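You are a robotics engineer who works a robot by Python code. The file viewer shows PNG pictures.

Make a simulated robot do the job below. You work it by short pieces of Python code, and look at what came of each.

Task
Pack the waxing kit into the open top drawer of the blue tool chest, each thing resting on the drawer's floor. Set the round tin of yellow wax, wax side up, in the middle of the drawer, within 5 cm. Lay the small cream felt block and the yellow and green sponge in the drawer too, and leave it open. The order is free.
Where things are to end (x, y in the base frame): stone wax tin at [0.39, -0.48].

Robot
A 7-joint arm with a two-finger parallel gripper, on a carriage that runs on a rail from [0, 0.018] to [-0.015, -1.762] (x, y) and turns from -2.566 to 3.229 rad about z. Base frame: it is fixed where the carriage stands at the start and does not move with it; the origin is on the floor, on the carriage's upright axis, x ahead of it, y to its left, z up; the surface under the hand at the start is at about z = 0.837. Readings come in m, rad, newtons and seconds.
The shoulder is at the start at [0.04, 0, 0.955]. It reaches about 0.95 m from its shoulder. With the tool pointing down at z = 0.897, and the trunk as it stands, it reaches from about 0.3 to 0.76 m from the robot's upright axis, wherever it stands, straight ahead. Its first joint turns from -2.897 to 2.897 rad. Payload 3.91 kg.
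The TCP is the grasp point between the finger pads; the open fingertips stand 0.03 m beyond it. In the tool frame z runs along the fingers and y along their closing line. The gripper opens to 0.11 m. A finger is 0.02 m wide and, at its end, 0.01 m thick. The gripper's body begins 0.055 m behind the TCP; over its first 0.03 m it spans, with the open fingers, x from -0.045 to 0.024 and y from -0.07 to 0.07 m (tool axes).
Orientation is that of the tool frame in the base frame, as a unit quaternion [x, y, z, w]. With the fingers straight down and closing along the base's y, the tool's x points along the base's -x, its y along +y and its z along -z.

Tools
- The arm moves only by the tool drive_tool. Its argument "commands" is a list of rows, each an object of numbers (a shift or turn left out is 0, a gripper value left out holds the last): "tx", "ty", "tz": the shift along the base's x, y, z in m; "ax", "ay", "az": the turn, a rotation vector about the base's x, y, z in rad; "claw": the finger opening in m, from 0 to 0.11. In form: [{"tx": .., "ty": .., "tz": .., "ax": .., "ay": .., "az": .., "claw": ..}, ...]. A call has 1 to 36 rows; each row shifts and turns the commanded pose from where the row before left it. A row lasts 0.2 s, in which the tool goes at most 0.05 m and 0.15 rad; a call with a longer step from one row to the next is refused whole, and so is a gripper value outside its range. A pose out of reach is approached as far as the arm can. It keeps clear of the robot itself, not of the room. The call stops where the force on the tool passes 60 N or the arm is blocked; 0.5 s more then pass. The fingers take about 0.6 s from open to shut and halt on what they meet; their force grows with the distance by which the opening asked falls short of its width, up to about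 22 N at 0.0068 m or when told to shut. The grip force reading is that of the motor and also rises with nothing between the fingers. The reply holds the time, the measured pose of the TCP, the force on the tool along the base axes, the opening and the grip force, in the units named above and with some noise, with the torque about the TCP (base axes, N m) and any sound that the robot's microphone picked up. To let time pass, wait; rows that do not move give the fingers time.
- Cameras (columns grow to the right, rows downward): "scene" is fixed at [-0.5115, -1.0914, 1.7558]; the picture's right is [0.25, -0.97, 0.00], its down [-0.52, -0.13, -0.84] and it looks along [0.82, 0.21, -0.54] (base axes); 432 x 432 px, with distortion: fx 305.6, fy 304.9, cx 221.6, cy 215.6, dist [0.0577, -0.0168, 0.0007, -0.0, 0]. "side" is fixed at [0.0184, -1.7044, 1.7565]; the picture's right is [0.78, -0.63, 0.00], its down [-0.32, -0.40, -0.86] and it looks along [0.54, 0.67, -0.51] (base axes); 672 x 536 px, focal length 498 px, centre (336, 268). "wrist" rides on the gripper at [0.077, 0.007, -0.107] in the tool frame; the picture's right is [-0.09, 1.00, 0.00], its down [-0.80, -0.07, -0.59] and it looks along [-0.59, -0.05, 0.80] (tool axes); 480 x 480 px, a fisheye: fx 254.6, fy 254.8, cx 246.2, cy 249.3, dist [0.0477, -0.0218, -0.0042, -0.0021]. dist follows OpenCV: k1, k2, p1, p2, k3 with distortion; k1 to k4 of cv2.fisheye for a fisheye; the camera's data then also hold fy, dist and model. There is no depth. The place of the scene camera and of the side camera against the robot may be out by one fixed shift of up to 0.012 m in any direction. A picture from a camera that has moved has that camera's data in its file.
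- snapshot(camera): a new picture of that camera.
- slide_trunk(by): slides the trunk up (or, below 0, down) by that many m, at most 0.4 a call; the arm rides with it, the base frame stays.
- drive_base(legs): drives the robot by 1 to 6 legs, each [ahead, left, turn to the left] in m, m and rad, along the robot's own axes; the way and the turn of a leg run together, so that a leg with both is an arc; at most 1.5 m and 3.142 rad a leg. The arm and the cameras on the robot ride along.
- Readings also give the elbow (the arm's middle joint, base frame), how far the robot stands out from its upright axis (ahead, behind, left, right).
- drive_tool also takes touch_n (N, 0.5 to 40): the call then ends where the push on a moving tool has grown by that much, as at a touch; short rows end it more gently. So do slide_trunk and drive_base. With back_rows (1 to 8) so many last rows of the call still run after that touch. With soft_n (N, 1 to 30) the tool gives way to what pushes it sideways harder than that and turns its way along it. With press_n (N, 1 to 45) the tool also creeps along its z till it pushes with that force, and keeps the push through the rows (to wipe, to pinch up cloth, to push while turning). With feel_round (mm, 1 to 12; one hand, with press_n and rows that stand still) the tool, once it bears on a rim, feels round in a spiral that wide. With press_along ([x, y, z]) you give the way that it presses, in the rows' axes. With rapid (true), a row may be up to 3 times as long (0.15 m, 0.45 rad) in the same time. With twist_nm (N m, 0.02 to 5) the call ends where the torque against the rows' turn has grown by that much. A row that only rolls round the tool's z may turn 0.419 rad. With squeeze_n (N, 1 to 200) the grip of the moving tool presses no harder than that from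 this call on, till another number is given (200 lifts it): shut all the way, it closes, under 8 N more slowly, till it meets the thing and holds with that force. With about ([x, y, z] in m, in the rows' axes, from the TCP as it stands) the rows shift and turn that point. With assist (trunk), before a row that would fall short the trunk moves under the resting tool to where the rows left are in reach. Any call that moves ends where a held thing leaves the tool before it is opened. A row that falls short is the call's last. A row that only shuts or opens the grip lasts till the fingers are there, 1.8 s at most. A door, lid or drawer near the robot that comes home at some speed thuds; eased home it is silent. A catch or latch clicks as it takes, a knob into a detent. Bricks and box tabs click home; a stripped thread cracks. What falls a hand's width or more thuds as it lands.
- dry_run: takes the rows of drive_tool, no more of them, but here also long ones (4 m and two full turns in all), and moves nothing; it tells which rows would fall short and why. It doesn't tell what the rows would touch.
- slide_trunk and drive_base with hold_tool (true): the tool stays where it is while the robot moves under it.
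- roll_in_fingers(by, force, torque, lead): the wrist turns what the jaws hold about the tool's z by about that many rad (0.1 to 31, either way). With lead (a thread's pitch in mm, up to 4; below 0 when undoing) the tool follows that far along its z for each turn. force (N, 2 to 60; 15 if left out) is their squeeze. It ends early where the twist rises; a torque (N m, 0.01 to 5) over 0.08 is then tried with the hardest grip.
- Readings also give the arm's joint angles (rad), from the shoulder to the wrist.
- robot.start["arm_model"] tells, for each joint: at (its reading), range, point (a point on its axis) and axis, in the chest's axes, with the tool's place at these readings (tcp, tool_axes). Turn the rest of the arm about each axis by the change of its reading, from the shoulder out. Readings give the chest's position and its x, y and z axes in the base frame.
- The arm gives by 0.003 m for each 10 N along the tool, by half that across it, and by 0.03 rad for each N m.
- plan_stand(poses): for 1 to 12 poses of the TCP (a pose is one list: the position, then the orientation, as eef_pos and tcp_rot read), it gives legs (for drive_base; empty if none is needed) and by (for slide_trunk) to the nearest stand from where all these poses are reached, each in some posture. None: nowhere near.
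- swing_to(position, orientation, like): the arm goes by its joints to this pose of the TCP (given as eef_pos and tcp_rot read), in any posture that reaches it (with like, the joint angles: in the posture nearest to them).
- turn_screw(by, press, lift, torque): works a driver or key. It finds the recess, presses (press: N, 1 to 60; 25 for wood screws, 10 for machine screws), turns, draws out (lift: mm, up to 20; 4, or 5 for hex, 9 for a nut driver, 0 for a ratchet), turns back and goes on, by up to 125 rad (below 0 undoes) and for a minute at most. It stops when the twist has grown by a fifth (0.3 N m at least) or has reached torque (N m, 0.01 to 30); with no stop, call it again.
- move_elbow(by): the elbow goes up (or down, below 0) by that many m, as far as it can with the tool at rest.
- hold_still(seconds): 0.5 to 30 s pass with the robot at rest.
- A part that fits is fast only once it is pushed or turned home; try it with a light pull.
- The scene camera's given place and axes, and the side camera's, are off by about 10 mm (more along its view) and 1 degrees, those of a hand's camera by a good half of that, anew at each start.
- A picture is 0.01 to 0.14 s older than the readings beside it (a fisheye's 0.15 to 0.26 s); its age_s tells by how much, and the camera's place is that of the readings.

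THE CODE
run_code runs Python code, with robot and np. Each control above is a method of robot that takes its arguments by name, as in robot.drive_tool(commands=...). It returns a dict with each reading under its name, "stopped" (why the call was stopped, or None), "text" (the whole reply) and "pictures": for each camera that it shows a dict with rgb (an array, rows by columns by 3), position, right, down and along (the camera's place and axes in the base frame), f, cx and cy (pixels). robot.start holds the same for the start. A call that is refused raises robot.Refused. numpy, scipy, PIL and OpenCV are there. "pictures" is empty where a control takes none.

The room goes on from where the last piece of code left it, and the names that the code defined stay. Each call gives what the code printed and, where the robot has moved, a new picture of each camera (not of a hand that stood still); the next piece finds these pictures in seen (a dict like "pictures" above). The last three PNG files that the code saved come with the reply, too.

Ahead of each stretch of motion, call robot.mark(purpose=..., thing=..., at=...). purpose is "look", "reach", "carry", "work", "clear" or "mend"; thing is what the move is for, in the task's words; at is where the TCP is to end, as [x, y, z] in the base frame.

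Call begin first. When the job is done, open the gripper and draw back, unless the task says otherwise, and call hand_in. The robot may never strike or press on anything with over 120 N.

Request:
begin()

```text
The code runs in /workdir/runs/start0.
clock: 0.0
eef_pos: [0.3306, -0.3639, 1.2591]
tcp_rot: [0.0, 1.0, -0.001, 0.0]
ft_force: [-0.3, 0.1, -0.4]
wrist_torque: [-0.01, -0.02, -0.01]
width: 0.1099
finger_force: 0.0
joint angles: [0.782, 0.272, -0.173, 0.972, 0.049, 1.901, -0.932]
elbow: [0.1335, -0.1039, 1.3112]
trunk travel left (down, up): [-0.4, 0.19]
robot x, y, heading: [-0.0009, -0.0002, 0.002]
stands out: [0.385, 0.209, 0.229, 1.973]
chest position: [-0.0001, 0.0005, 0.9542]
chest axes: [[1.0, 0.0, 0.0], [0.0, 1.0, 0.0], [0.0, 0.0, 1.0]]
at 0 s; pictures: scene, wrist, side
```

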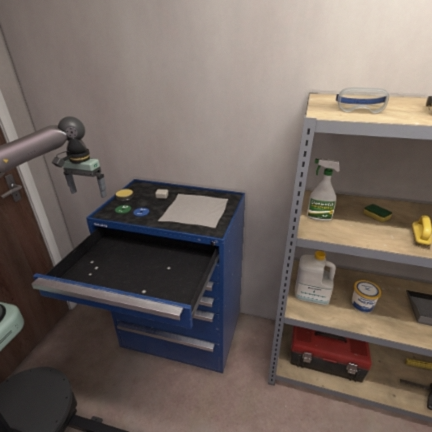

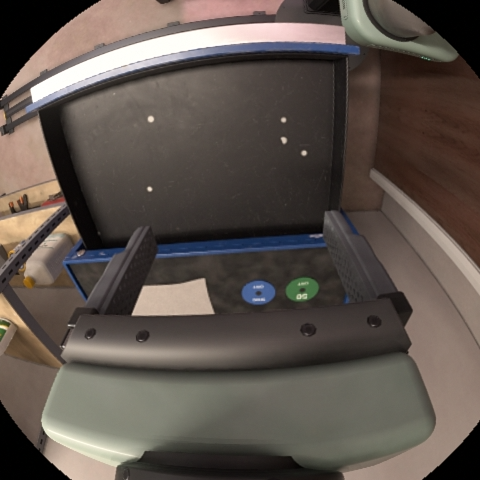

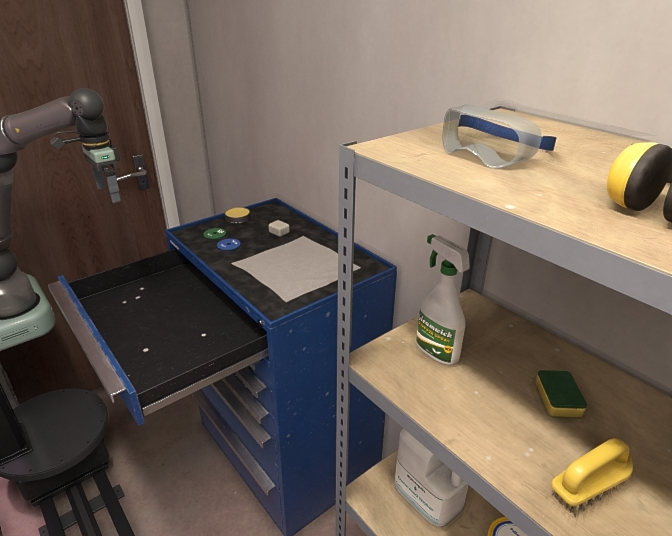

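```python
import cv2, json
from PIL import Image
S=robot.start
for k,v in S.items():
    if k!='pictures': print(k,':',v)
for c,p in S['pictures'].items():
    print(c,{k:(v if k!='rgb' else v.shape) for k,v in p.items()})
def crop(p,box,s,name):
    im=Image.fromarray(p['rgb']).crop(box); im=im.resize((im.width*s,im.height*s),Image.BICUBIC); im.save(name); 
crop(S['pictures']['side'],(150,170,410,330),4,'a.png')
crop(S['pictures']['scene'],(70,160,260,270),6,'b.png')
crop(S['pictures']['side'],(330,220,672,536),3,'c.png')
```

```text
stopped : None
text : clock: 0.0
eef_pos: [0.3306, -0.3639, 1.2591]
tcp_rot: [0.0, 1.0, -0.001, 0.0]
ft_force: [-0.3, 0.1, -0.4]
wrist_torque: [-0.01, -0.02, -0.01]
width: 0.1099
finger_force: 0.0
joint angles: [0.782, 0.272, -0.173, 0.972, 0.049, 1.901, -0.932]
elbow: [0.1335, -0.1039, 1.3112]
trunk travel left (down, up): [-0.4, 0.19]
robot x, y, heading: [-0.0009, -0.0002, 0.002]
stands out: [0.385, 0.209, 0.229, 1.973]
chest position: [-0.0001, 0.0005, 0.9542]
chest axes: [[1.0, 0.0, 0.0], [0.0, 1.0, 0.0], [0.0, 0.0, 1.0]]
clock : 0.0
eef_pos : [0.3306, -0.3639, 1.2591]
tcp_rot : [0.0, 1.0, -0.001, 0.0]
ft_force : [-0.3, 0.1, -0.4]
wrist_torque : [-0.01, -0.02, -0.01]
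width : 0.1099
finger_force : 0.0
joint angles : [0.782, 0.272, -0.173, 0.972, 0.049, 1.901, -0.932]
elbow : [0.1335, -0.1039, 1.3112]
trunk travel left (down, up) : [-0.4, 0.19]
robot x, y, heading : [-0.0009, -0.0002, 0.002]
stands out : [0.385, 0.209, 0.229, 1.973]
chest position : [-0.0001, 0.0005, 0.9542]
chest axes : [[1.0, 0.0, 0.0], [0.0, 1.0, 0.0], [0.0, 0.0, 1.0]]
arm_model : {'at': [0.78103, 0.2714, -0.17279, 0.97267, 0.04887, 1.90101, -0.93183], 'range': [[-2.86234, 2.86234], [-1.46608, 2.05949], [-2.56563, 2.56563], [0.03491, 2.56563], [-2.86234, 2.86234], [-2.00713, 2.00713], [-3.00197, 3.00197]], 'point': [[0.04, 0.0, -0.16], [0.04, 0.0, 0.0], [0.0617, -0.0215, 0.1098], [0.1332, -0.1016, 0.3561], [0.1924, -0.1781, 0.4292], [0.3305, -0.364, 0.5086], [0.3305, -0.364, 0.4386]], 'axis': [[0.0, 0.0, -1.0], [0.7041, 0.7101, 0.0], [0.1904, -0.1887, 0.9634], [0.8112, 0.5829, -0.0461], [0.5641, -0.7593, 0.3243], [0.8027, 0.5964, 0.0], [0.0001, 0.0, -1.0]], 'slides': [False, False, False, False, False, False, False], 'tcp': [0.3305, -0.364, 0.3036], 'tool_axes': [[-1.0, -0.0001, -0.0001], [-0.0001, 1.0, 0.0], [0.0001, 0.0, -1.0]]}
scene {'position': array([-0.5115, -1.0914,  1.7558]), 'right': array([ 0.2482, -0.9687,  0.    ]), 'down': array([-0.5196, -0.1331, -0.844 ]), 'along': array([ 0.8176,  0.2095, -0.5364]), 'f': 305.6, 'cx': 221.6, 'cy': 215.6, 'fy': 304.9, 'dist': array([ 0.0577, -0.0168,  0.0007, -0.    ,  0.    ]), 'model': 'radial', 'age_s': 0.094, 'rgb': (432, 432, 3)}
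wrist {'position': array([ 0.2538, -0.3562,  1.3636]), 'right': array([8.85e-02, 9.96e-01, 5.00e-04]), 'down': array([ 0.8002, -0.0714,  0.5955]), 'along': array([ 0.5932, -0.0523, -0.8033]), 'f': 254.6, 'cx': 246.2, 'cy': 249.3, 'fy': 254.8, 'dist': array([ 0.0477, -0.0218, -0.0042, -0.0021]), 'model': 'fisheye', 'age_s': 0.252, 'rgb': (480, 480, 3)}
side {'position': array([ 0.0184, -1.7044,  1.7565]), 'right': array([ 0.7801, -0.6257,  0.    ]), 'down': array([-0.3202, -0.3993, -0.8591]), 'along': array([ 0.5375,  0.6702, -0.5118]), 'f': 498.0, 'cx': 336.0, 'cy': 268.0, 'age_s': 0.117, 'rgb': (536, 672, 3)}
at 0 s; pictures: a.png, b.png, c.png
```

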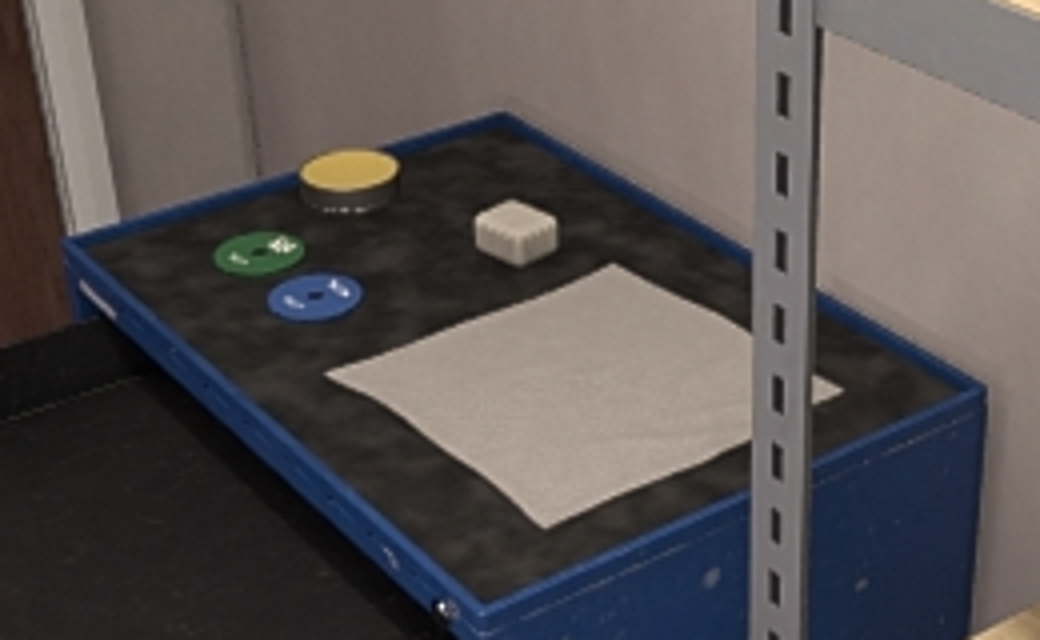

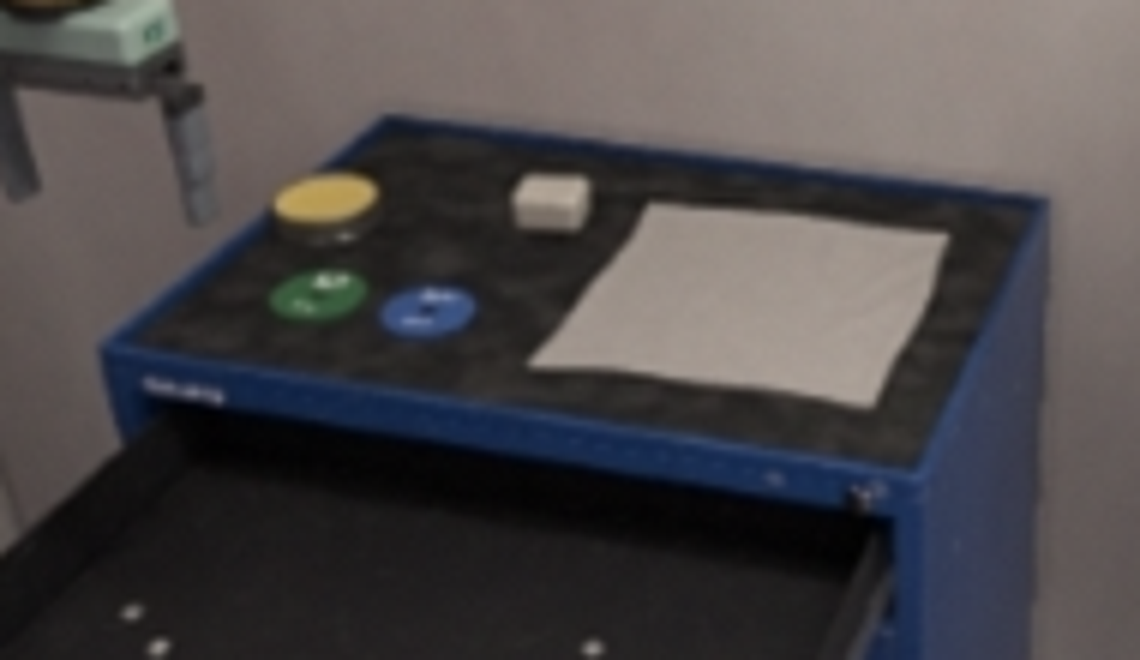

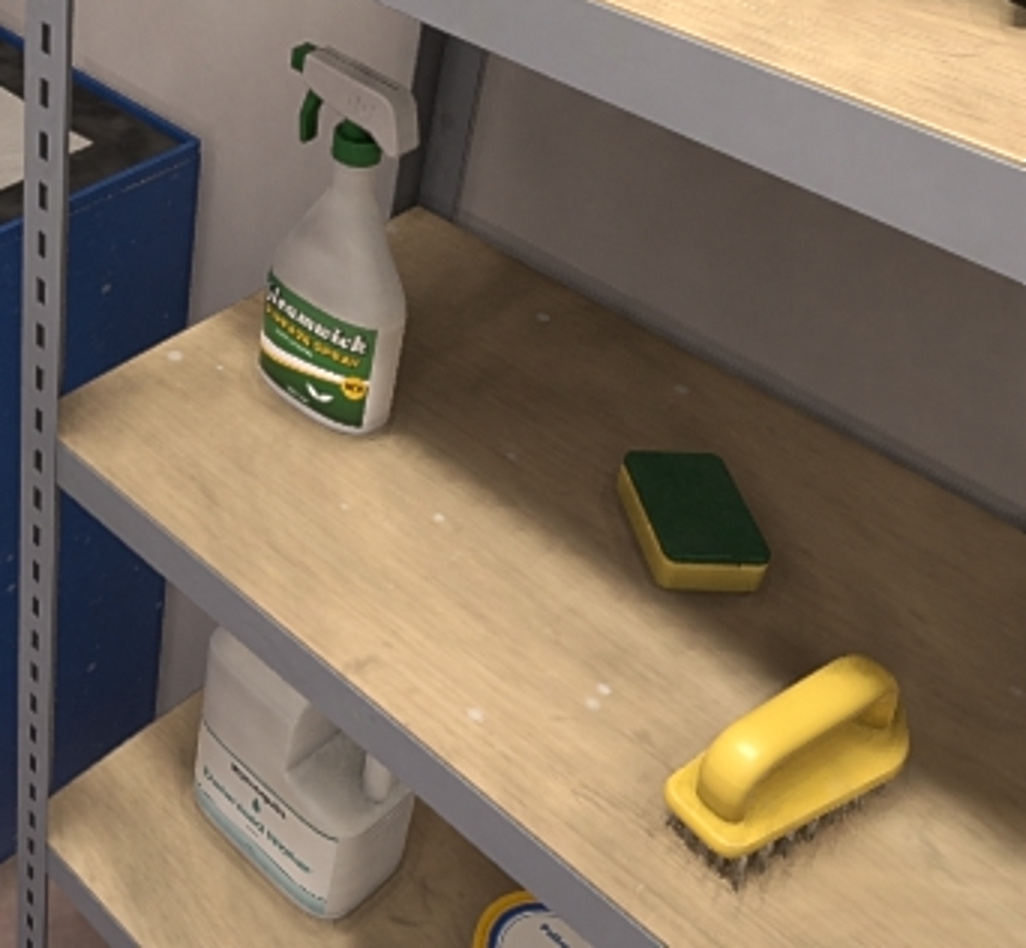

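```python
from scipy.spatial.transform import Rotation as R
from scipy.optimize import least_squares
def camR(p): return np.array([p['right'],p['down'],p['along']])
def ray(p,uv):
    K=np.array([[p['f'],0,p['cx']],[0,p.get('fy',p['f']),p['cy']],[0,0,1.]])
    pt=np.array(uv,float).reshape(1,1,2)
    m=p.get('model')
    if m=='fisheye':
        x=(uv[0]-p['cx'])/p['f'];y=(uv[1]-p['cy'])/p['fy'];td=np.hypot(x,y);t=td;k=p['dist']
        for _ in range(30): t=td/(1+k[0]*t**2+k[1]*t**4+k[2]*t**6+k[3]*t**8)
        d=np.array([x/td*np.sin(t),y/td*np.sin(t),np.cos(t)])
    else:
        n=cv2.undistortPoints(pt,K,np.array(p.get('dist',np.zeros(5)),float)).ravel(); d=np.array([n[0],n[1],1])
    d=camR(p).T@d; return d/np.linalg.norm(d)
def proj(p,X):
    X=np.atleast_2d(X); c=(X-p['position'])@camR(p).T
    if p.get('model')=='fisheye':
        r=np.hypot(c[:,0],c[:,1]);t=np.arctan2(r,c[:,2]);k=p['dist'];td=t*(1+k[0]*t**2+k[1]*t**4+k[2]*t**6+k[3]*t**8)
        x=c[:,0]/r*td;y=c[:,1]/r*td
    else:
        x=c[:,0]/c[:,2];y=c[:,1]/c[:,2];k=p.get('dist',np.zeros(5));r2=x*x+y*y
        g=1+k[0]*r2+k[1]*r2**2+k[4]*r2**3
        x,y=x*g+2*k[2]*x*y+k[3]*(r2+2*x*x),y*g+k[2]*(r2+2*y*y)+2*k[3]*x*y
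    return np.c_[p['f']*x+p['cx'],p.get('fy',p['f'])*y+p['cy']]
def tri(obs):
    A=np.zeros((3,3));b=np.zeros(3)
    for p,uv in obs:
        d=ray(p,uv);M=np.eye(3)-np.outer(d,d);A+=M;b+=M@p['position']
    X=np.linalg.solve(A,b)
    return X,[np.round(proj(p,X)[0]-uv,1) for p,uv in obs]
def onz(p,uv,z):
    d=ray(p,uv);return p['position']+d*(z-p['position'][2])/d[2]
def avg(cam,n=6):
    ps=[robot.snapshot(camera=cam)['pictures'][cam] for _ in range(n)]
    p=dict(ps[-1]);p['rgb']=np.mean([q['rgb'] for q in ps],0).round().astype(np.uint8);return p
def zoom(p,box,s,name,gam=1.0,pts=None):
    a=p['rgb'][box[1]:box[3],box[0]:box[2]].astype(float)/255
    a=(a**gam*255).astype(np.uint8)
    a=cv2.resize(a,None,fx=s,fy=s,interpolation=cv2.INTER_CUBIC)
    st=10 if s>=5 else 20 if s>=3 else 50
    for u in range((box[0]//st+1)*st,box[2],st):
        x=int((u-box[0]+.5)*s);cv2.line(a,(x,0),(x,8),(255,0,0),1);cv2.putText(a,str(u),(x-12,20),0,.4,(255,60,60),1)
    for v in range((box[1]//st+1)*st,box[3],st):
        y=int((v-box[1]+.5)*s);cv2.line(a,(0,y),(8,y),(255,0,0),1);cv2.putText(a,str(v),(10,y+4),0,.4,(255,60,60),1)
    if pts is not None:
        for u,v in pts: cv2.circle(a,(int((u-box[0]+.5)*s),int((v-box[1]+.5)*s)),2,(255,0,255),-1)
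    Image.fromarray(a).save(name)
def un(box,s,xy): return (box[0]+xy[0]/s-.5,box[1]+xy[1]/s-.5)
sc=avg('scene');sd=avg('side');w0=avg('wrist')
zoom(sc,(20,170,260,340),5,'a.png',.7)
zoom(sd,(35,180,300,440),4,'b.png',.7)
zoom(w0,(0,0,480,340),3,'c.png',.7)
```

```text
at 0 s; pictures: a.png, b.png, c.png
```

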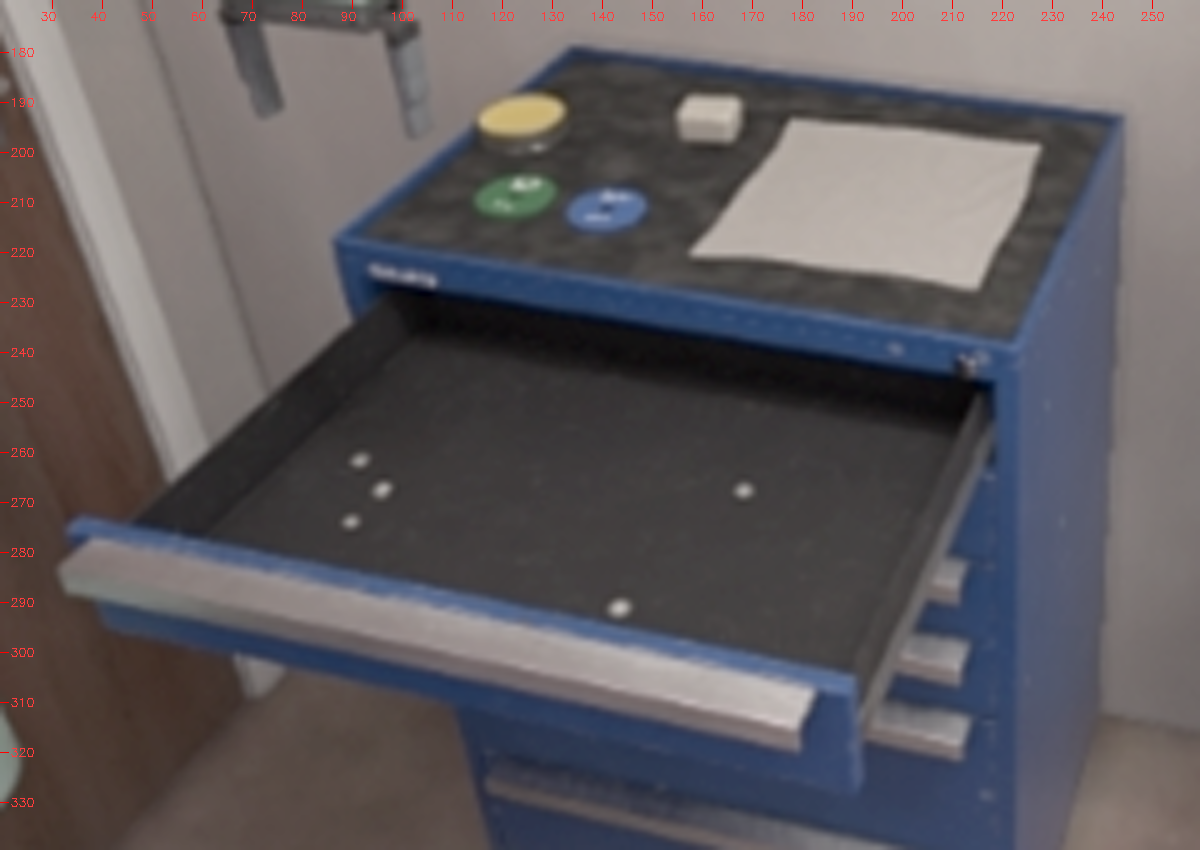

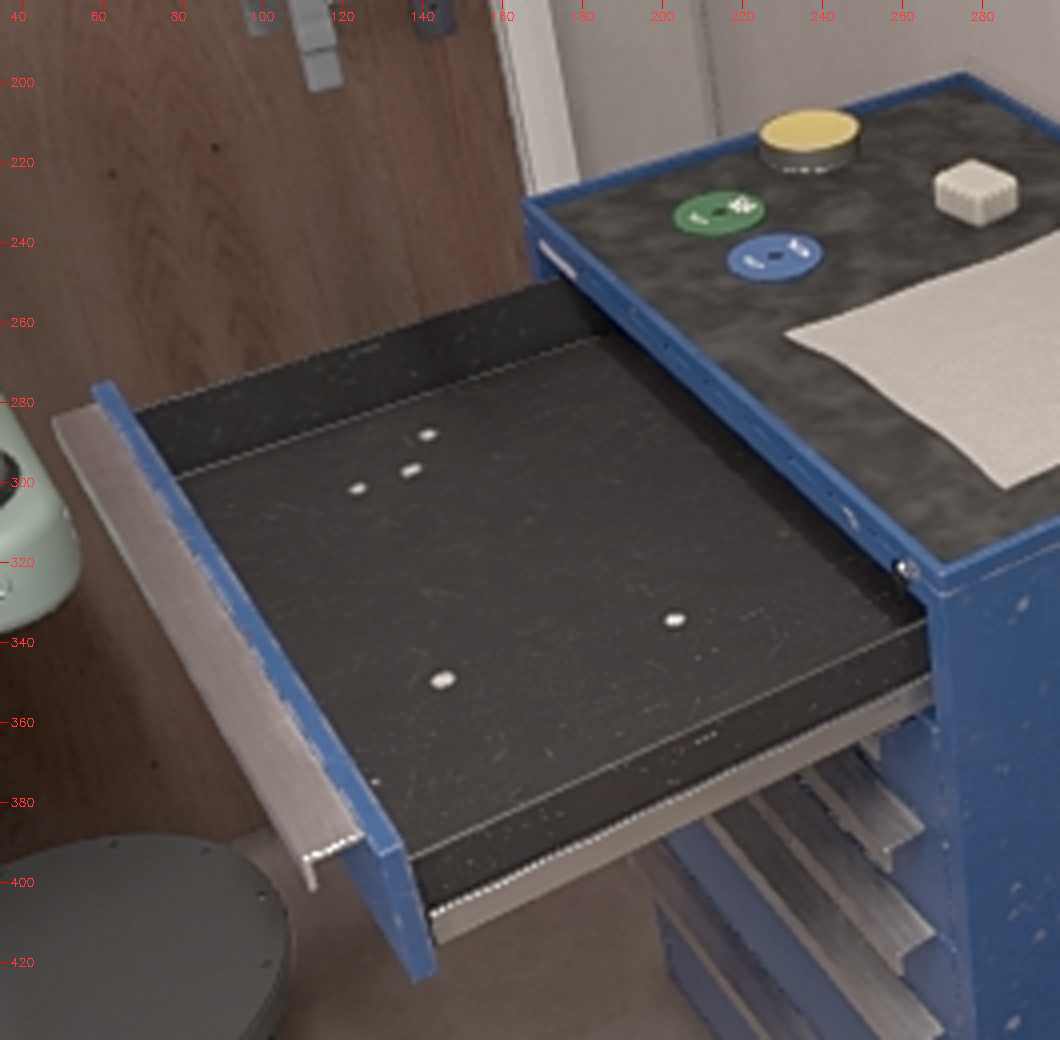

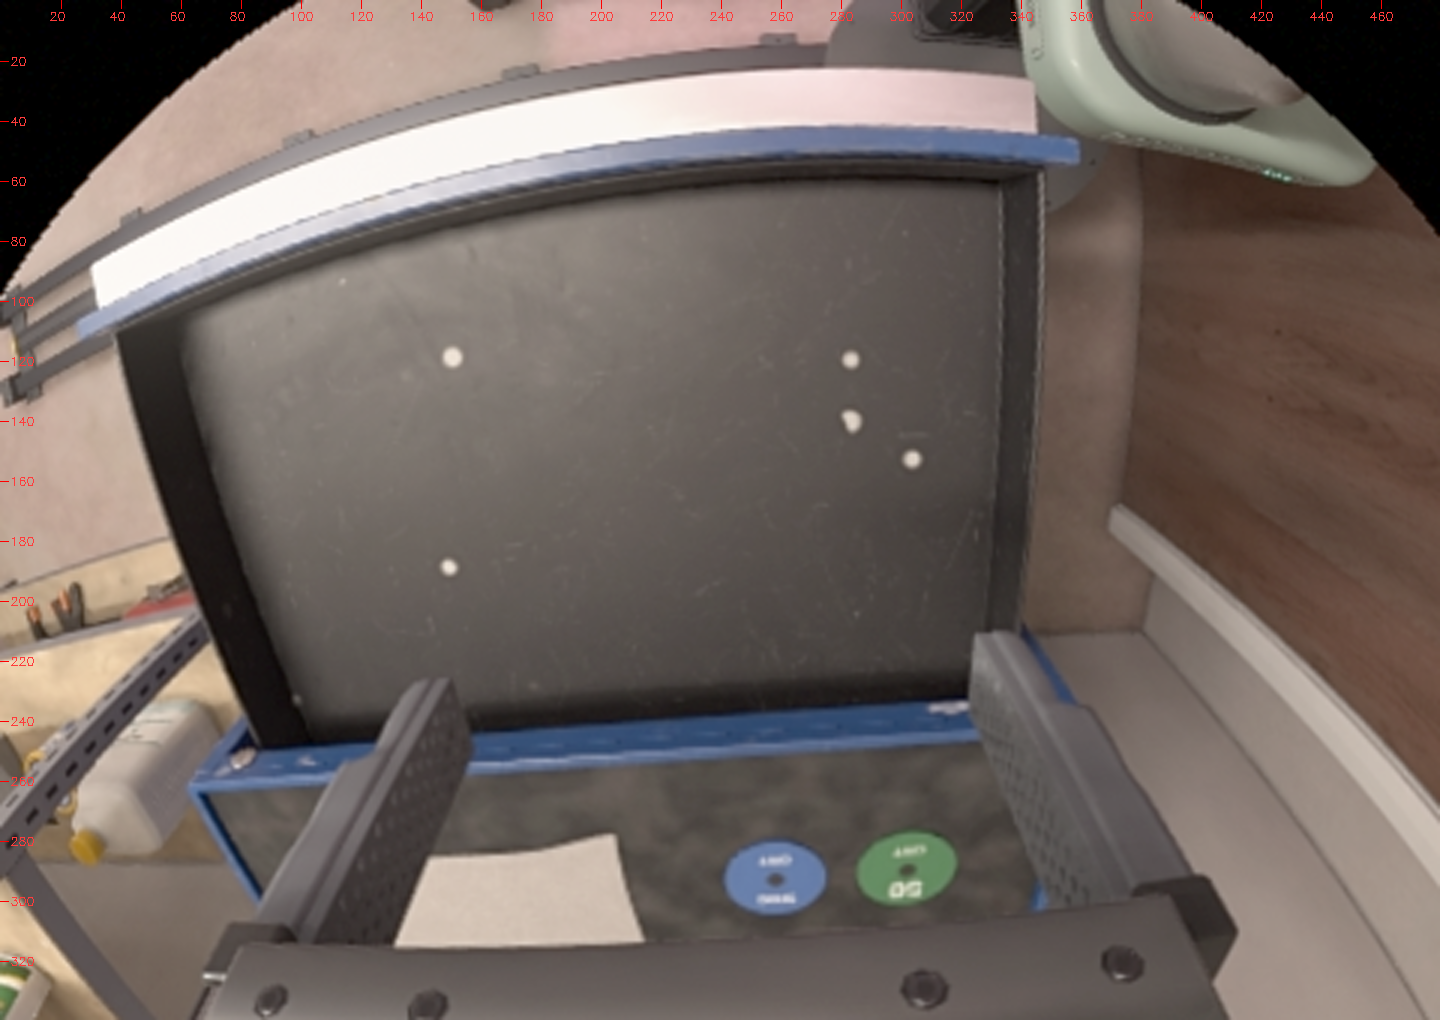

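```python
bS=(20,170);bD=(35,180);bW=(0,0)
def cen(p,uv,r=4):
    g=p['rgb'].astype(float).mean(2);u,v=int(round(uv[0])),int(round(uv[1]))
    a=g[v-r:v+r+1,u-r:u+r+1];a=np.clip(a-(np.median(a)*.75+a.max()*.25),0,None);yy,xx=np.mgrid[v-r:v+r+1,u-r:u+r+1]
    return (float((a*xx).sum()/a.sum()),float((a*yy).sum()/a.sum()))
raw={'A':((360,460),(428,434),(912,459)),'B':((382,489),(411,470),(852,421)),'C':((351,521),(358,488),(851,359)),
'D':((744,490),(675,620),(449,567)),'E':((620,607),(442,680),(452,357)),
'green':((516,195),(719,212),(907,870)),'blue':((606,208),(775,256),(775,879)),'cloth1':((691,255),(785,334),(614,834)),
'chFR':((1018,345),(943,573),(192,785)),'chFL':((335,236),(524,202),None),'chBL':((573,47),(963,72),None),
'drR':((853,682),(392,850),(78,330)),'drL':((75,524),(100,385),(1078,150)),'lock':((966,366),(905,570),(240,760)),
'tin':((522,116),(809,130),None),'cloth2':((978,289),(1004,488),None)}
OB={}
for k,v in raw.items():
    o={}
    for nm,p,b,s,xy in zip(('sc','sd','w0'),(sc,sd,w0),(bS,bD,bW),(5,4,3),v):
        if xy is None: continue
        uv=un(b,s,xy)
        if len(k)==1: uv=cen(p,uv,3 if nm!='w0' else 6)
        o[nm]=uv
    OB[k]=o
CAM={'sc':sc,'sd':sd,'w0':w0}
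for k,o in OB.items():
    X,e=tri([(CAM[c],uv) for c,uv in o.items()]);print(k,X.round(3),e)
zoom(sc,(270,70,432,330),5,'a.png',.8)
zoom(sd,(320,90,672,536),3,'b.png',.8)
```

```text
A [ 0.381 -0.252  0.853] [array([-1.5, -4.7]), array([3.4, 4.2]), array([-0.4, -7.4])]
B [ 0.353 -0.292  0.851] [array([-1.6, -4.7]), array([3.6, 4.4]), array([-0.5, -7.4])]
C [ 0.312 -0.29   0.85 ] [array([-1.4, -4.7]), array([3.9, 4.5]), array([-0.1, -7.8])]
D [ 0.432 -0.594  0.846] [array([-2.4, -4.7]), array([3.4, 5.1]), array([-1.8, -5.5])]
E [ 0.279 -0.553  0.844] [array([-2. , -4.9]), array([4. , 5.4]), array([-1.2, -6.7])]
green [ 0.64  -0.278  0.985] [array([-2.3, -4.1]), array([1.3, 4.2]), array([-2.7, -3.3])]
blue [ 0.644 -0.372  0.981] [array([-2.5, -4. ]), array([1.7, 4.3]), array([-2.7, -3.3])]
cloth1 [ 0.596 -0.48   0.974] [array([-3. , -4.2]), array([2.6, 4.7]), array([-3.1, -4. ])]
chFR [ 0.528 -0.817  0.974] [array([-3.4, -3.9]), array([3.8, 5.7]), array([-2.8, -3.1])]
chFL [ 0.504 -0.184  0.999] [array([-0.7, -3.2]), array([-0.5,  4.5])]
chBL [ 0.928 -0.199  1.004] [array([-0.7, -3.6]), array([-0.6,  5.5])]
drR [ 0.176 -0.793  0.933] [array([-2.6, -4.8]), array([4.2, 6.6]), array([-1.6, -4.7])]
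drL [ 0.178 -0.169  0.937] [array([-1.3, -4.2]), array([5.2, 5. ]), array([ 1.9, -8.7])]
lock [ 0.522 -0.773  0.952] [array([-2.9, -4.6]), array([3. , 6.2]), array([-2.2, -3.8])]
tin [ 0.742 -0.241  1.014] [array([-0.7, -3.6]), array([-0.6,  5.3])]
cloth2 [ 0.588 -0.775  0.988] [array([-0.9, -4. ]), array([-1.1,  6.8])]
at 0 s; pictures: a.png, b.png
```

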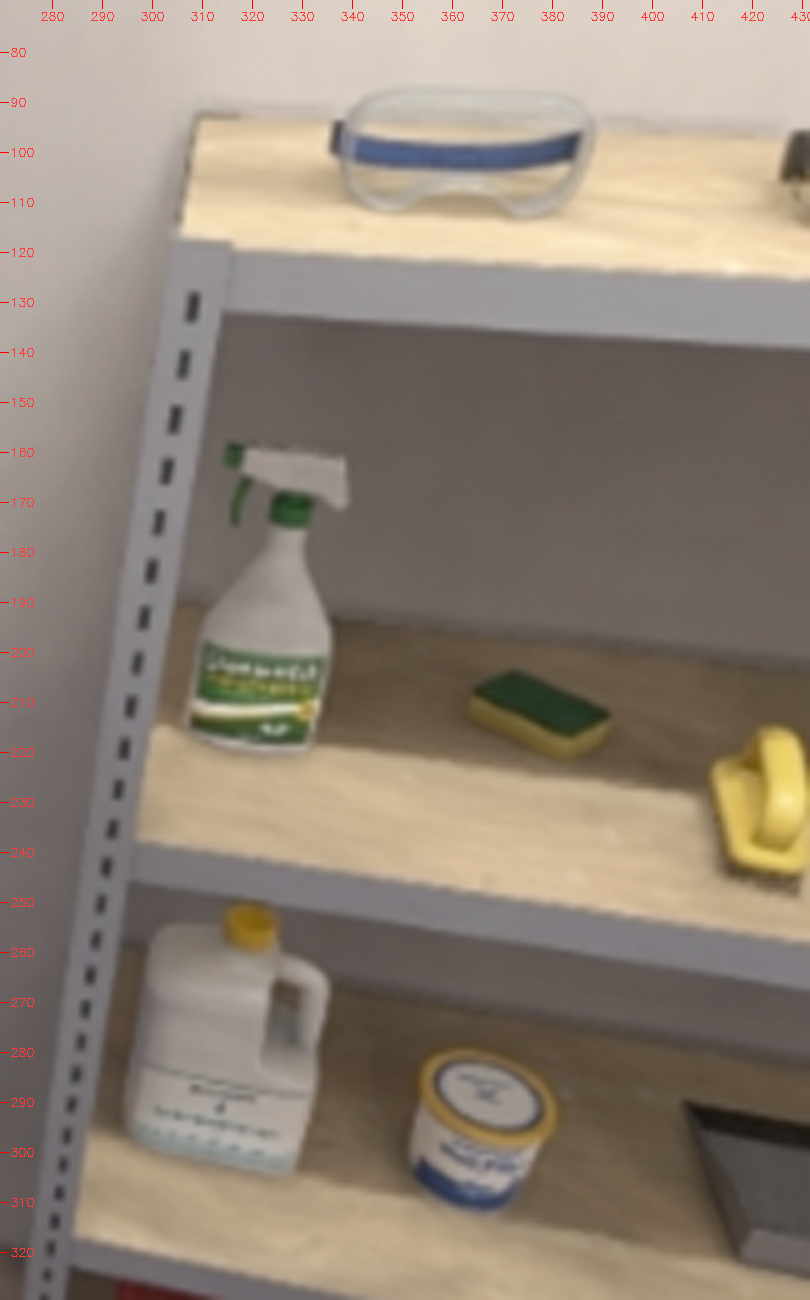

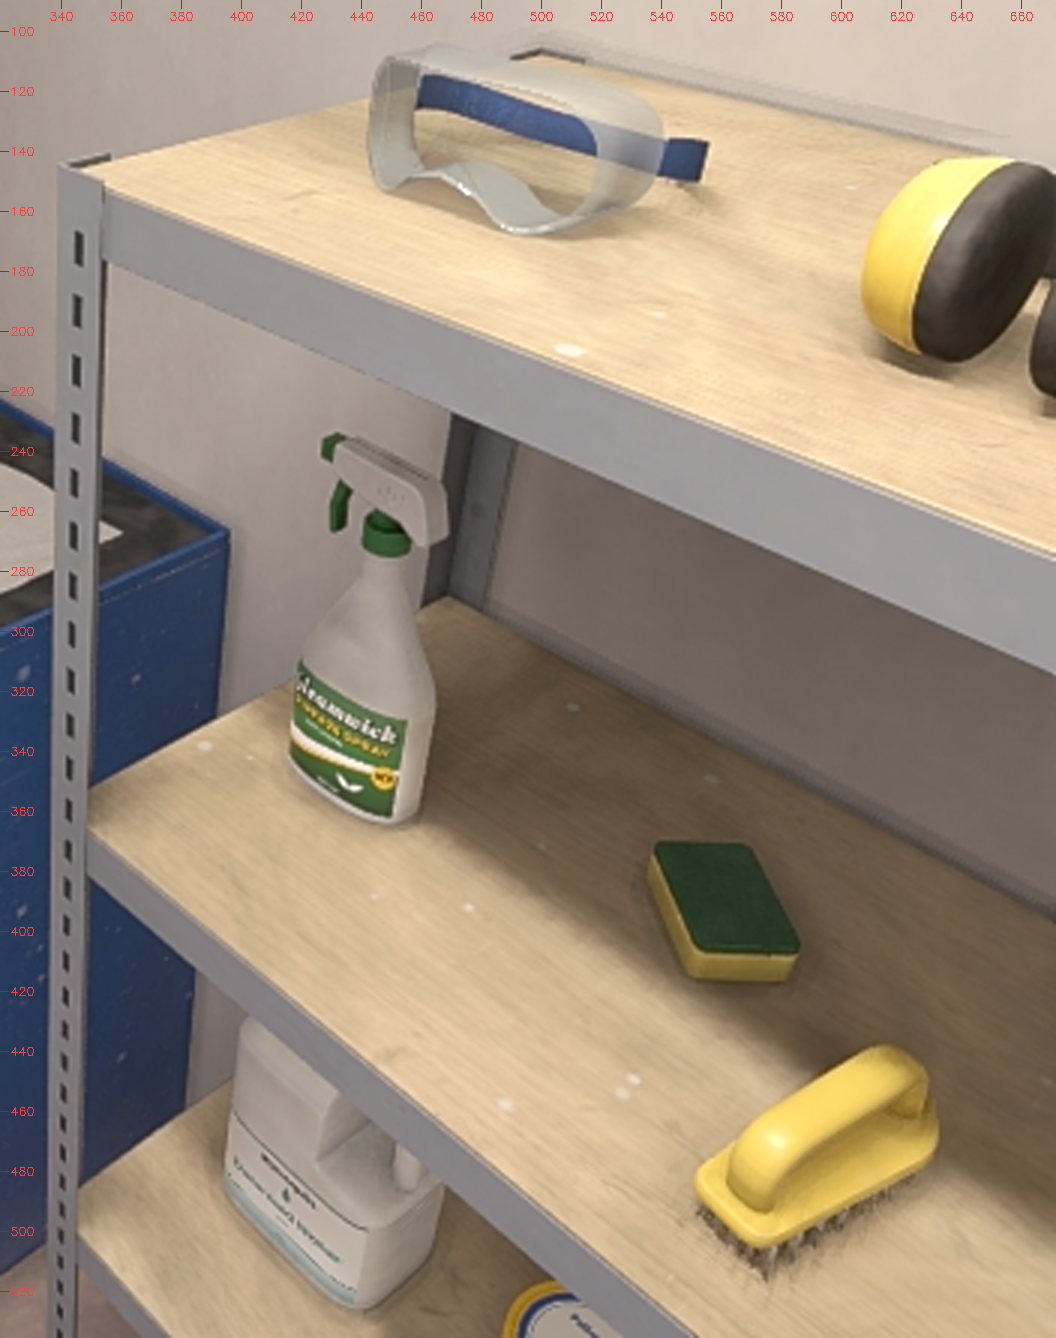

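```python
raw2={'s1':((192,306),(79,247)),'s2':((184,364),(77,311)),'s3':((175,418),(76,370)),'s4':((167,471),(75,428)),'s5':((159,522),(74,483)),
's6':((151,571),(73,535)),'s7':((144,617),(72,586)),'s8':((137,662),(71,634)),'s9':((131,706),(70,681)),'s10':((124,748),(69,726)),'s11':((118,789),(68,769)),'s12':((112,829),(67,811)),
'topB':((198,116),(540,50)),'noz':((233,455),(331,446)),'spg':((541,702),(724,897))}
for k,(a,b) in raw2.items(): OB[k]={'sc':un((270,70),5,a),'sd':un((320,90),3,b)}
OB['chBR']={'sc':un(bS,5,(1124,116)),'sd':un((320,90),3,(229,533))}
OB['cloth3']={'sc':un(bS,5,(1041,146)),'sd':un((320,90),3,(123,533))}
tcp0=np.array(S['eef_pos'])
tips=np.array([tcp0+[sx*.01,sy*w,-.03] for sy in(-1,1) for sx in(-1,1) for w in (.055,.065)])
zoom(sc,(45,110,125,210),10,'a.png',.8,proj(sc,tips))
zoom(sd,(40,80,160,220),7,'b.png',.8,proj(sd,tips))
zoom(w0,(60,190,420,360),4,'c.png',.7,proj(w0,tips))
```

```text
at 0 s; pictures: a.png, b.png, c.png
```

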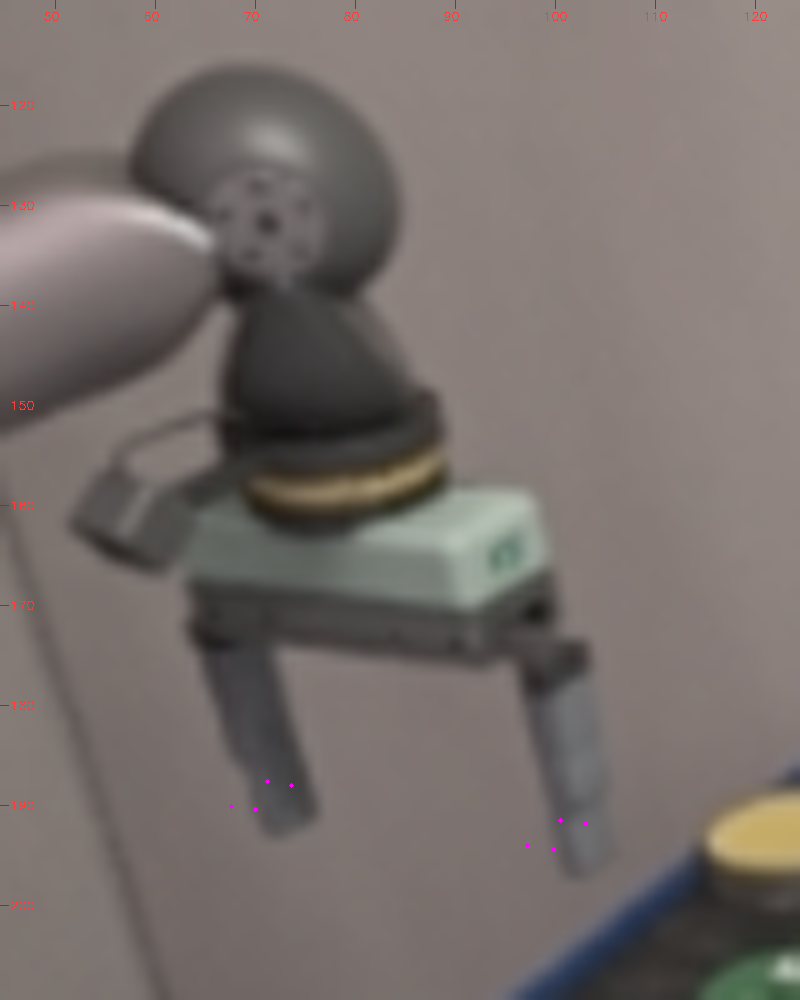

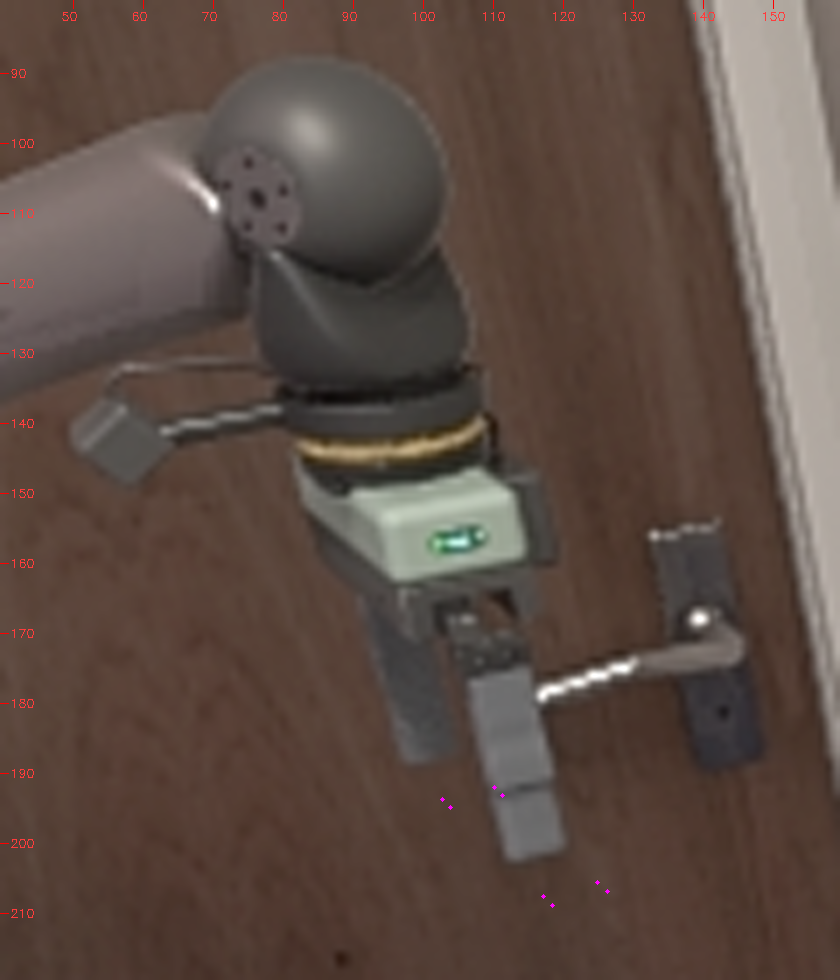

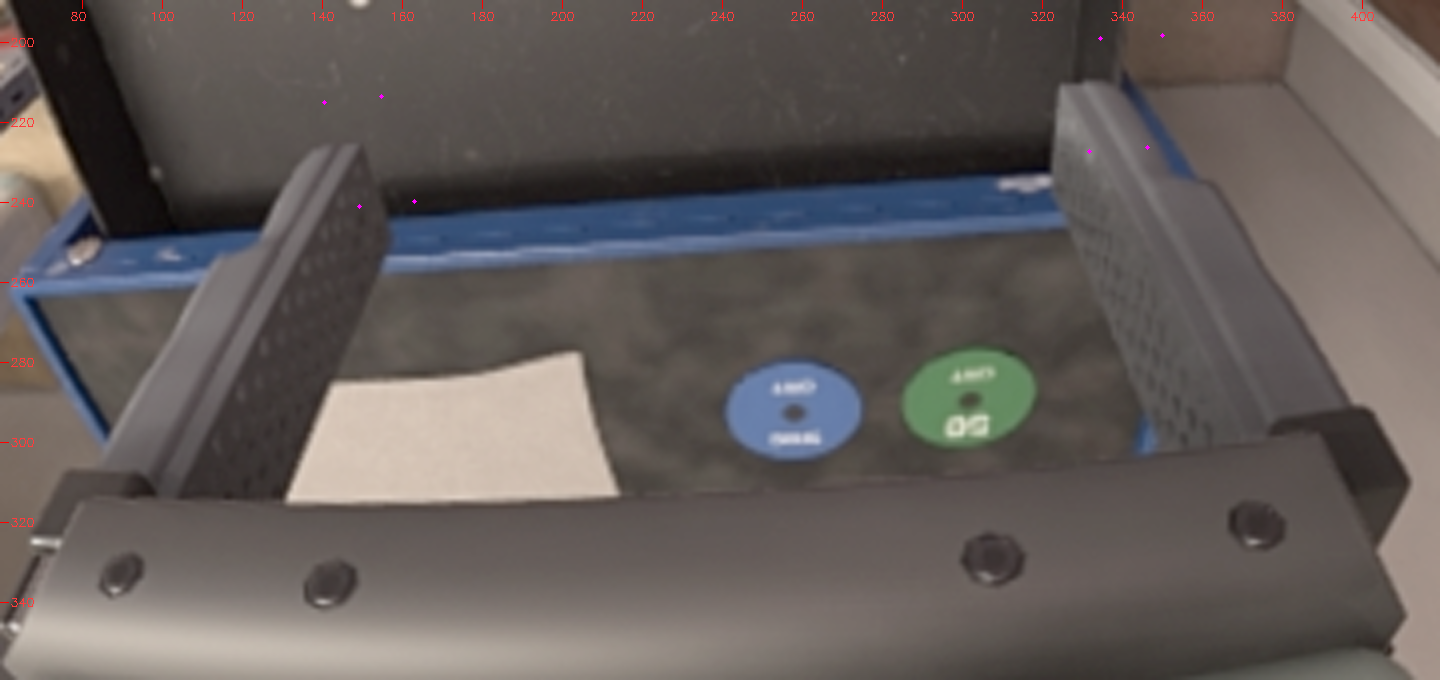

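```python
def T(sx,y): return tcp0+[sx*.01,y,-.03]
KN=[('w0',T(-1,-.055),un((60,190),4,(358,144)),2),('w0',T(-1,-.065),un((60,190),4,(313,148)),3),('w0',T(1,-.055),un((60,190),4,(390,245)),2),
('w0',T(-1,.055),un((60,190),4,(1060,85)),2),('w0',T(-1,.065),un((60,190),4,(1112,81)),3),('w0',T(1,.055),un((60,190),4,(1053,182)),2),
('sd',T(-1,-.065),un((40,80),7,(508,863)),.7),('sd',T(1,-.065),un((40,80),7,(567,852)),.7),('sd',T(-1,.055),un((40,80),7,(404,767)),.7),('sd',T(1,.055),un((40,80),7,(458,757)),1),
('sc',T(-1,-.065),un((45,110),10,(587,881)),.7),('sc',T(1,-.065),un((45,110),10,(617,858)),.7),('sc',T(-1,.055),un((45,110),10,(287,839)),.7),('sc',T(1,.055),un((45,110),10,(319,816)),.7)]
def adj(p,d,wr=False):
    q=dict(p);M=camR(p)
    q['position']=p['position']+M.T@d[:3]
    M2=R.from_rotvec(d[3:6]).as_matrix()@M
    q['right'],q['down'],q['along']=M2;return q
GRP={'sc':0,'sd':1,'w0':2}
LEVEL=[list('ABCDE'),['chFR','chFL','chBL','chBR'],['drR','drL'],['green','blue']]
def BA(verbose=True):
    keys=[k for k in OB if len(OB[k])>1]
    X0=np.array([tri([(CAM[c],uv) for c,uv in OB[k].items()])[0] for k in keys])
    def un_(x): return {c:adj(CAM[c],x[6*GRP.get(c,2):6*GRP.get(c,2)+6]) for c in CAM},dict(zip(keys,x[18:].reshape(-1,3)))
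    def res(x):
        C,X=un_(x);r=[]
        for k in keys:
            for c,uv in OB[k].items(): r+=list((proj(C[c],X[k])[0]-uv)/(.3 if len(k)==1 else .7))
        for c,P,uv,s in KN: r+=list((proj(C[c],P)[0]-uv)/s)
        for g,(sp,sa) in enumerate(((.01,.013),(.01,.013),(.004,.007))):
            r+=list(x[6*g:6*g+3]/(np.array([1,1,1.5])*sp))+list(x[6*g+3:6*g+6]/sa)
        for L in LEVEL:
            z=np.array([X[k][2] for k in L]);r+=list((z-z.mean())/.001)
        r+=list((X['s1'][:2]-X['s12'][:2])/.002)
        r.append((X['A'][2]-.837)/.004)
        return np.array(r)
    s=least_squares(res,np.r_[np.zeros(18),X0.ravel()],loss='soft_l1')
    C,X=un_(s.x)
    if verbose:
        print('cost',s.cost);print(s.x[:18].reshape(3,6).round(4))
        for k in keys: print(k,X[k].round(4),[np.round(proj(C[c],X[k])[0]-uv,1).tolist() for c,uv in OB[k].items()])
        for c,P,uv,_ in KN: print(c,np.round(proj(C[c],P)[0]-uv,1))
    return C,X,s.x[:18].reshape(3,6)
C,X,DD=BA()
```

```text
cost 10.858016070668556
[[-0.013  -0.0002  0.0142 -0.0135  0.0021  0.006 ]
 [-0.002   0.0016 -0.0035  0.0101 -0.0124 -0.    ]
 [ 0.0048 -0.0054 -0.0063 -0.0048 -0.0041  0.0002]]
A [ 0.3912 -0.2398  0.8377] [[0.0, 0.0], [-0.0, -0.0], [0.0, -0.0]]
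B [ 0.3615 -0.2821  0.8378] [[0.0, -0.0], [-0.0, 0.0], [0.0, 0.0]]
C [ 0.3192 -0.2812  0.8379] [[0.1, -0.0], [-0.0, 0.0], [0.0, -0.0]]
D [ 0.4397 -0.5892  0.8379] [[0.1, -0.1], [0.0, -0.0], [0.0, -0.1]]
E [ 0.2843 -0.5487  0.8378] [[0.0, -0.2], [0.1, 0.0], [0.0, -0.2]]
green [ 0.6638 -0.2586  0.9642] [[-0.1, 0.1], [-0.1, 0.1], [-0.0, 0.1]]
blue [ 0.6628 -0.3587  0.9642] [[0.1, 0.2], [-0.1, 0.0], [0.0, 0.1]]
cloth1 [ 0.6092 -0.4722  0.9614] [[-0.3, 0.1], [0.1, 0.1], [-0.1, 0.1]]
chFR [ 0.5343 -0.8126  0.9688] [[-0.4, 0.6], [-0.1, 0.0], [-0.2, 0.6]]
chFL [ 0.5391 -0.1432  0.969 ] [[0.0, 0.6], [0.1, -0.3]]
chBL [ 0.9896 -0.1465  0.969 ] [[-0.2, 0.0], [0.1, 0.1]]
drR [ 0.1792 -0.7885  0.9302] [[-0.2, 0.4], [-0.1, -0.1], [-0.1, 0.3]]
drL [ 0.1829 -0.1615  0.9303] [[-0.1, -0.0], [0.1, 0.0], [-0.0, 0.0]]
lock [ 0.5295 -0.7696  0.9461] [[0.2, -0.3], [-0.5, 0.5], [0.1, 0.4]]
tin [ 0.7888 -0.198   0.9837] [[-0.0, -0.0], [-0.0, 0.0]]
cloth2 [ 0.6219 -0.7537  0.9642] [[-0.0, -0.2], [-0.0, 0.1]]
s1 [ 0.5376 -1.0965  1.4579] [[0.2, 0.1], [-0.2, -0.0]]
s2 [ 0.5371 -1.0968  1.4195] [[0.0, 0.1], [0.0, -0.0]]
s3 [ 0.5374 -1.0965  1.382 ] [[0.0, 0.0], [0.0, -0.0]]
s4 [ 0.5371 -1.0968  1.3438] [[0.0, 0.0], [0.0, -0.0]]
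s5 [ 0.5371 -1.0967  1.3057] [[-0.0, -0.0], [-0.0, 0.0]]
s6 [ 0.5374 -1.0963  1.2678] [[-0.0, -0.1], [-0.0, 0.1]]
s7 [ 0.537  -1.0967  1.2299] [[0.0, 0.0], [0.0, -0.0]]
s8 [ 0.5369 -1.0966  1.1923] [[0.0, 0.0], [0.0, -0.0]]
s9 [ 0.5362 -1.0971  1.1545] [[0.0, 0.0], [0.0, -0.0]]
s10 [ 0.5363 -1.0968  1.1163] [[0.0, 0.1], [0.0, -0.0]]
s11 [ 0.5359 -1.0969  1.0785] [[0.0, 0.0], [0.0, -0.0]]
s12 [ 0.5369 -1.0964  1.0392] [[-0.2, 0.1], [0.3, -0.0]]
topB [ 0.9804 -1.0839  1.4993] [[-0.0, -0.2], [-0.0, 0.1]]
noz [ 0.7165 -1.1485  1.2934] [[-0.0, -0.2], [-0.0, 0.1]]
spg [ 0.7955 -1.4433  1.0624] [[0.0, 0.1], [0.0, -0.1]]
chBR [ 0.984  -0.8196  0.9689] [[-0.0, 0.2], [0.0, -0.1]]
cloth3 [ 0.9067 -0.7443  0.9624] [[0.0, 0.0], [0.0, -0.0]]
w0 [ 1.1 -1. ]
w0 [-1.3 -0.5]
w0 [ 1.4 -1.3]
w0 [-1.2 -0.1]
w0 [1.1 0.1]
w0 [-1.8  2.5]
sd [0.1 0.2]
sd [-0.5 -0.2]
sd [ 0.1 -0.2]
sd [-0.1 -0.5]
sc [-0.3  0. ]
sc [-0.1 -0.2]
sc [-0.3  0.1]
sc [ 0.1 -0.1]
at 0 s; pictures: none, as the robot has not moved
```

```python
zoom(C['sd'],(218,200,298,245),14,'a.png',.7)
zoom(C['sc'],(108,180,178,208),16,'b.png',.7)
a=cv2.resize(sd['rgb'][360:425,525:595],None,fx=10,fy=10,interpolation=cv2.INTER_CUBIC)
b=cv2.resize(sc['rgb'][196:228,358:398],None,fx=20,fy=20,interpolation=cv2.INTER_CUBIC)
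im=np.zeros((650,1500,3),np.uint8);im[:,:700]=a;im[:640,700:]=b;Image.fromarray((255*(im/255)**.7).astype(np.uint8)).save('c.png')
```

```text
at 0 s; pictures: a.png, b.png, c.png
```

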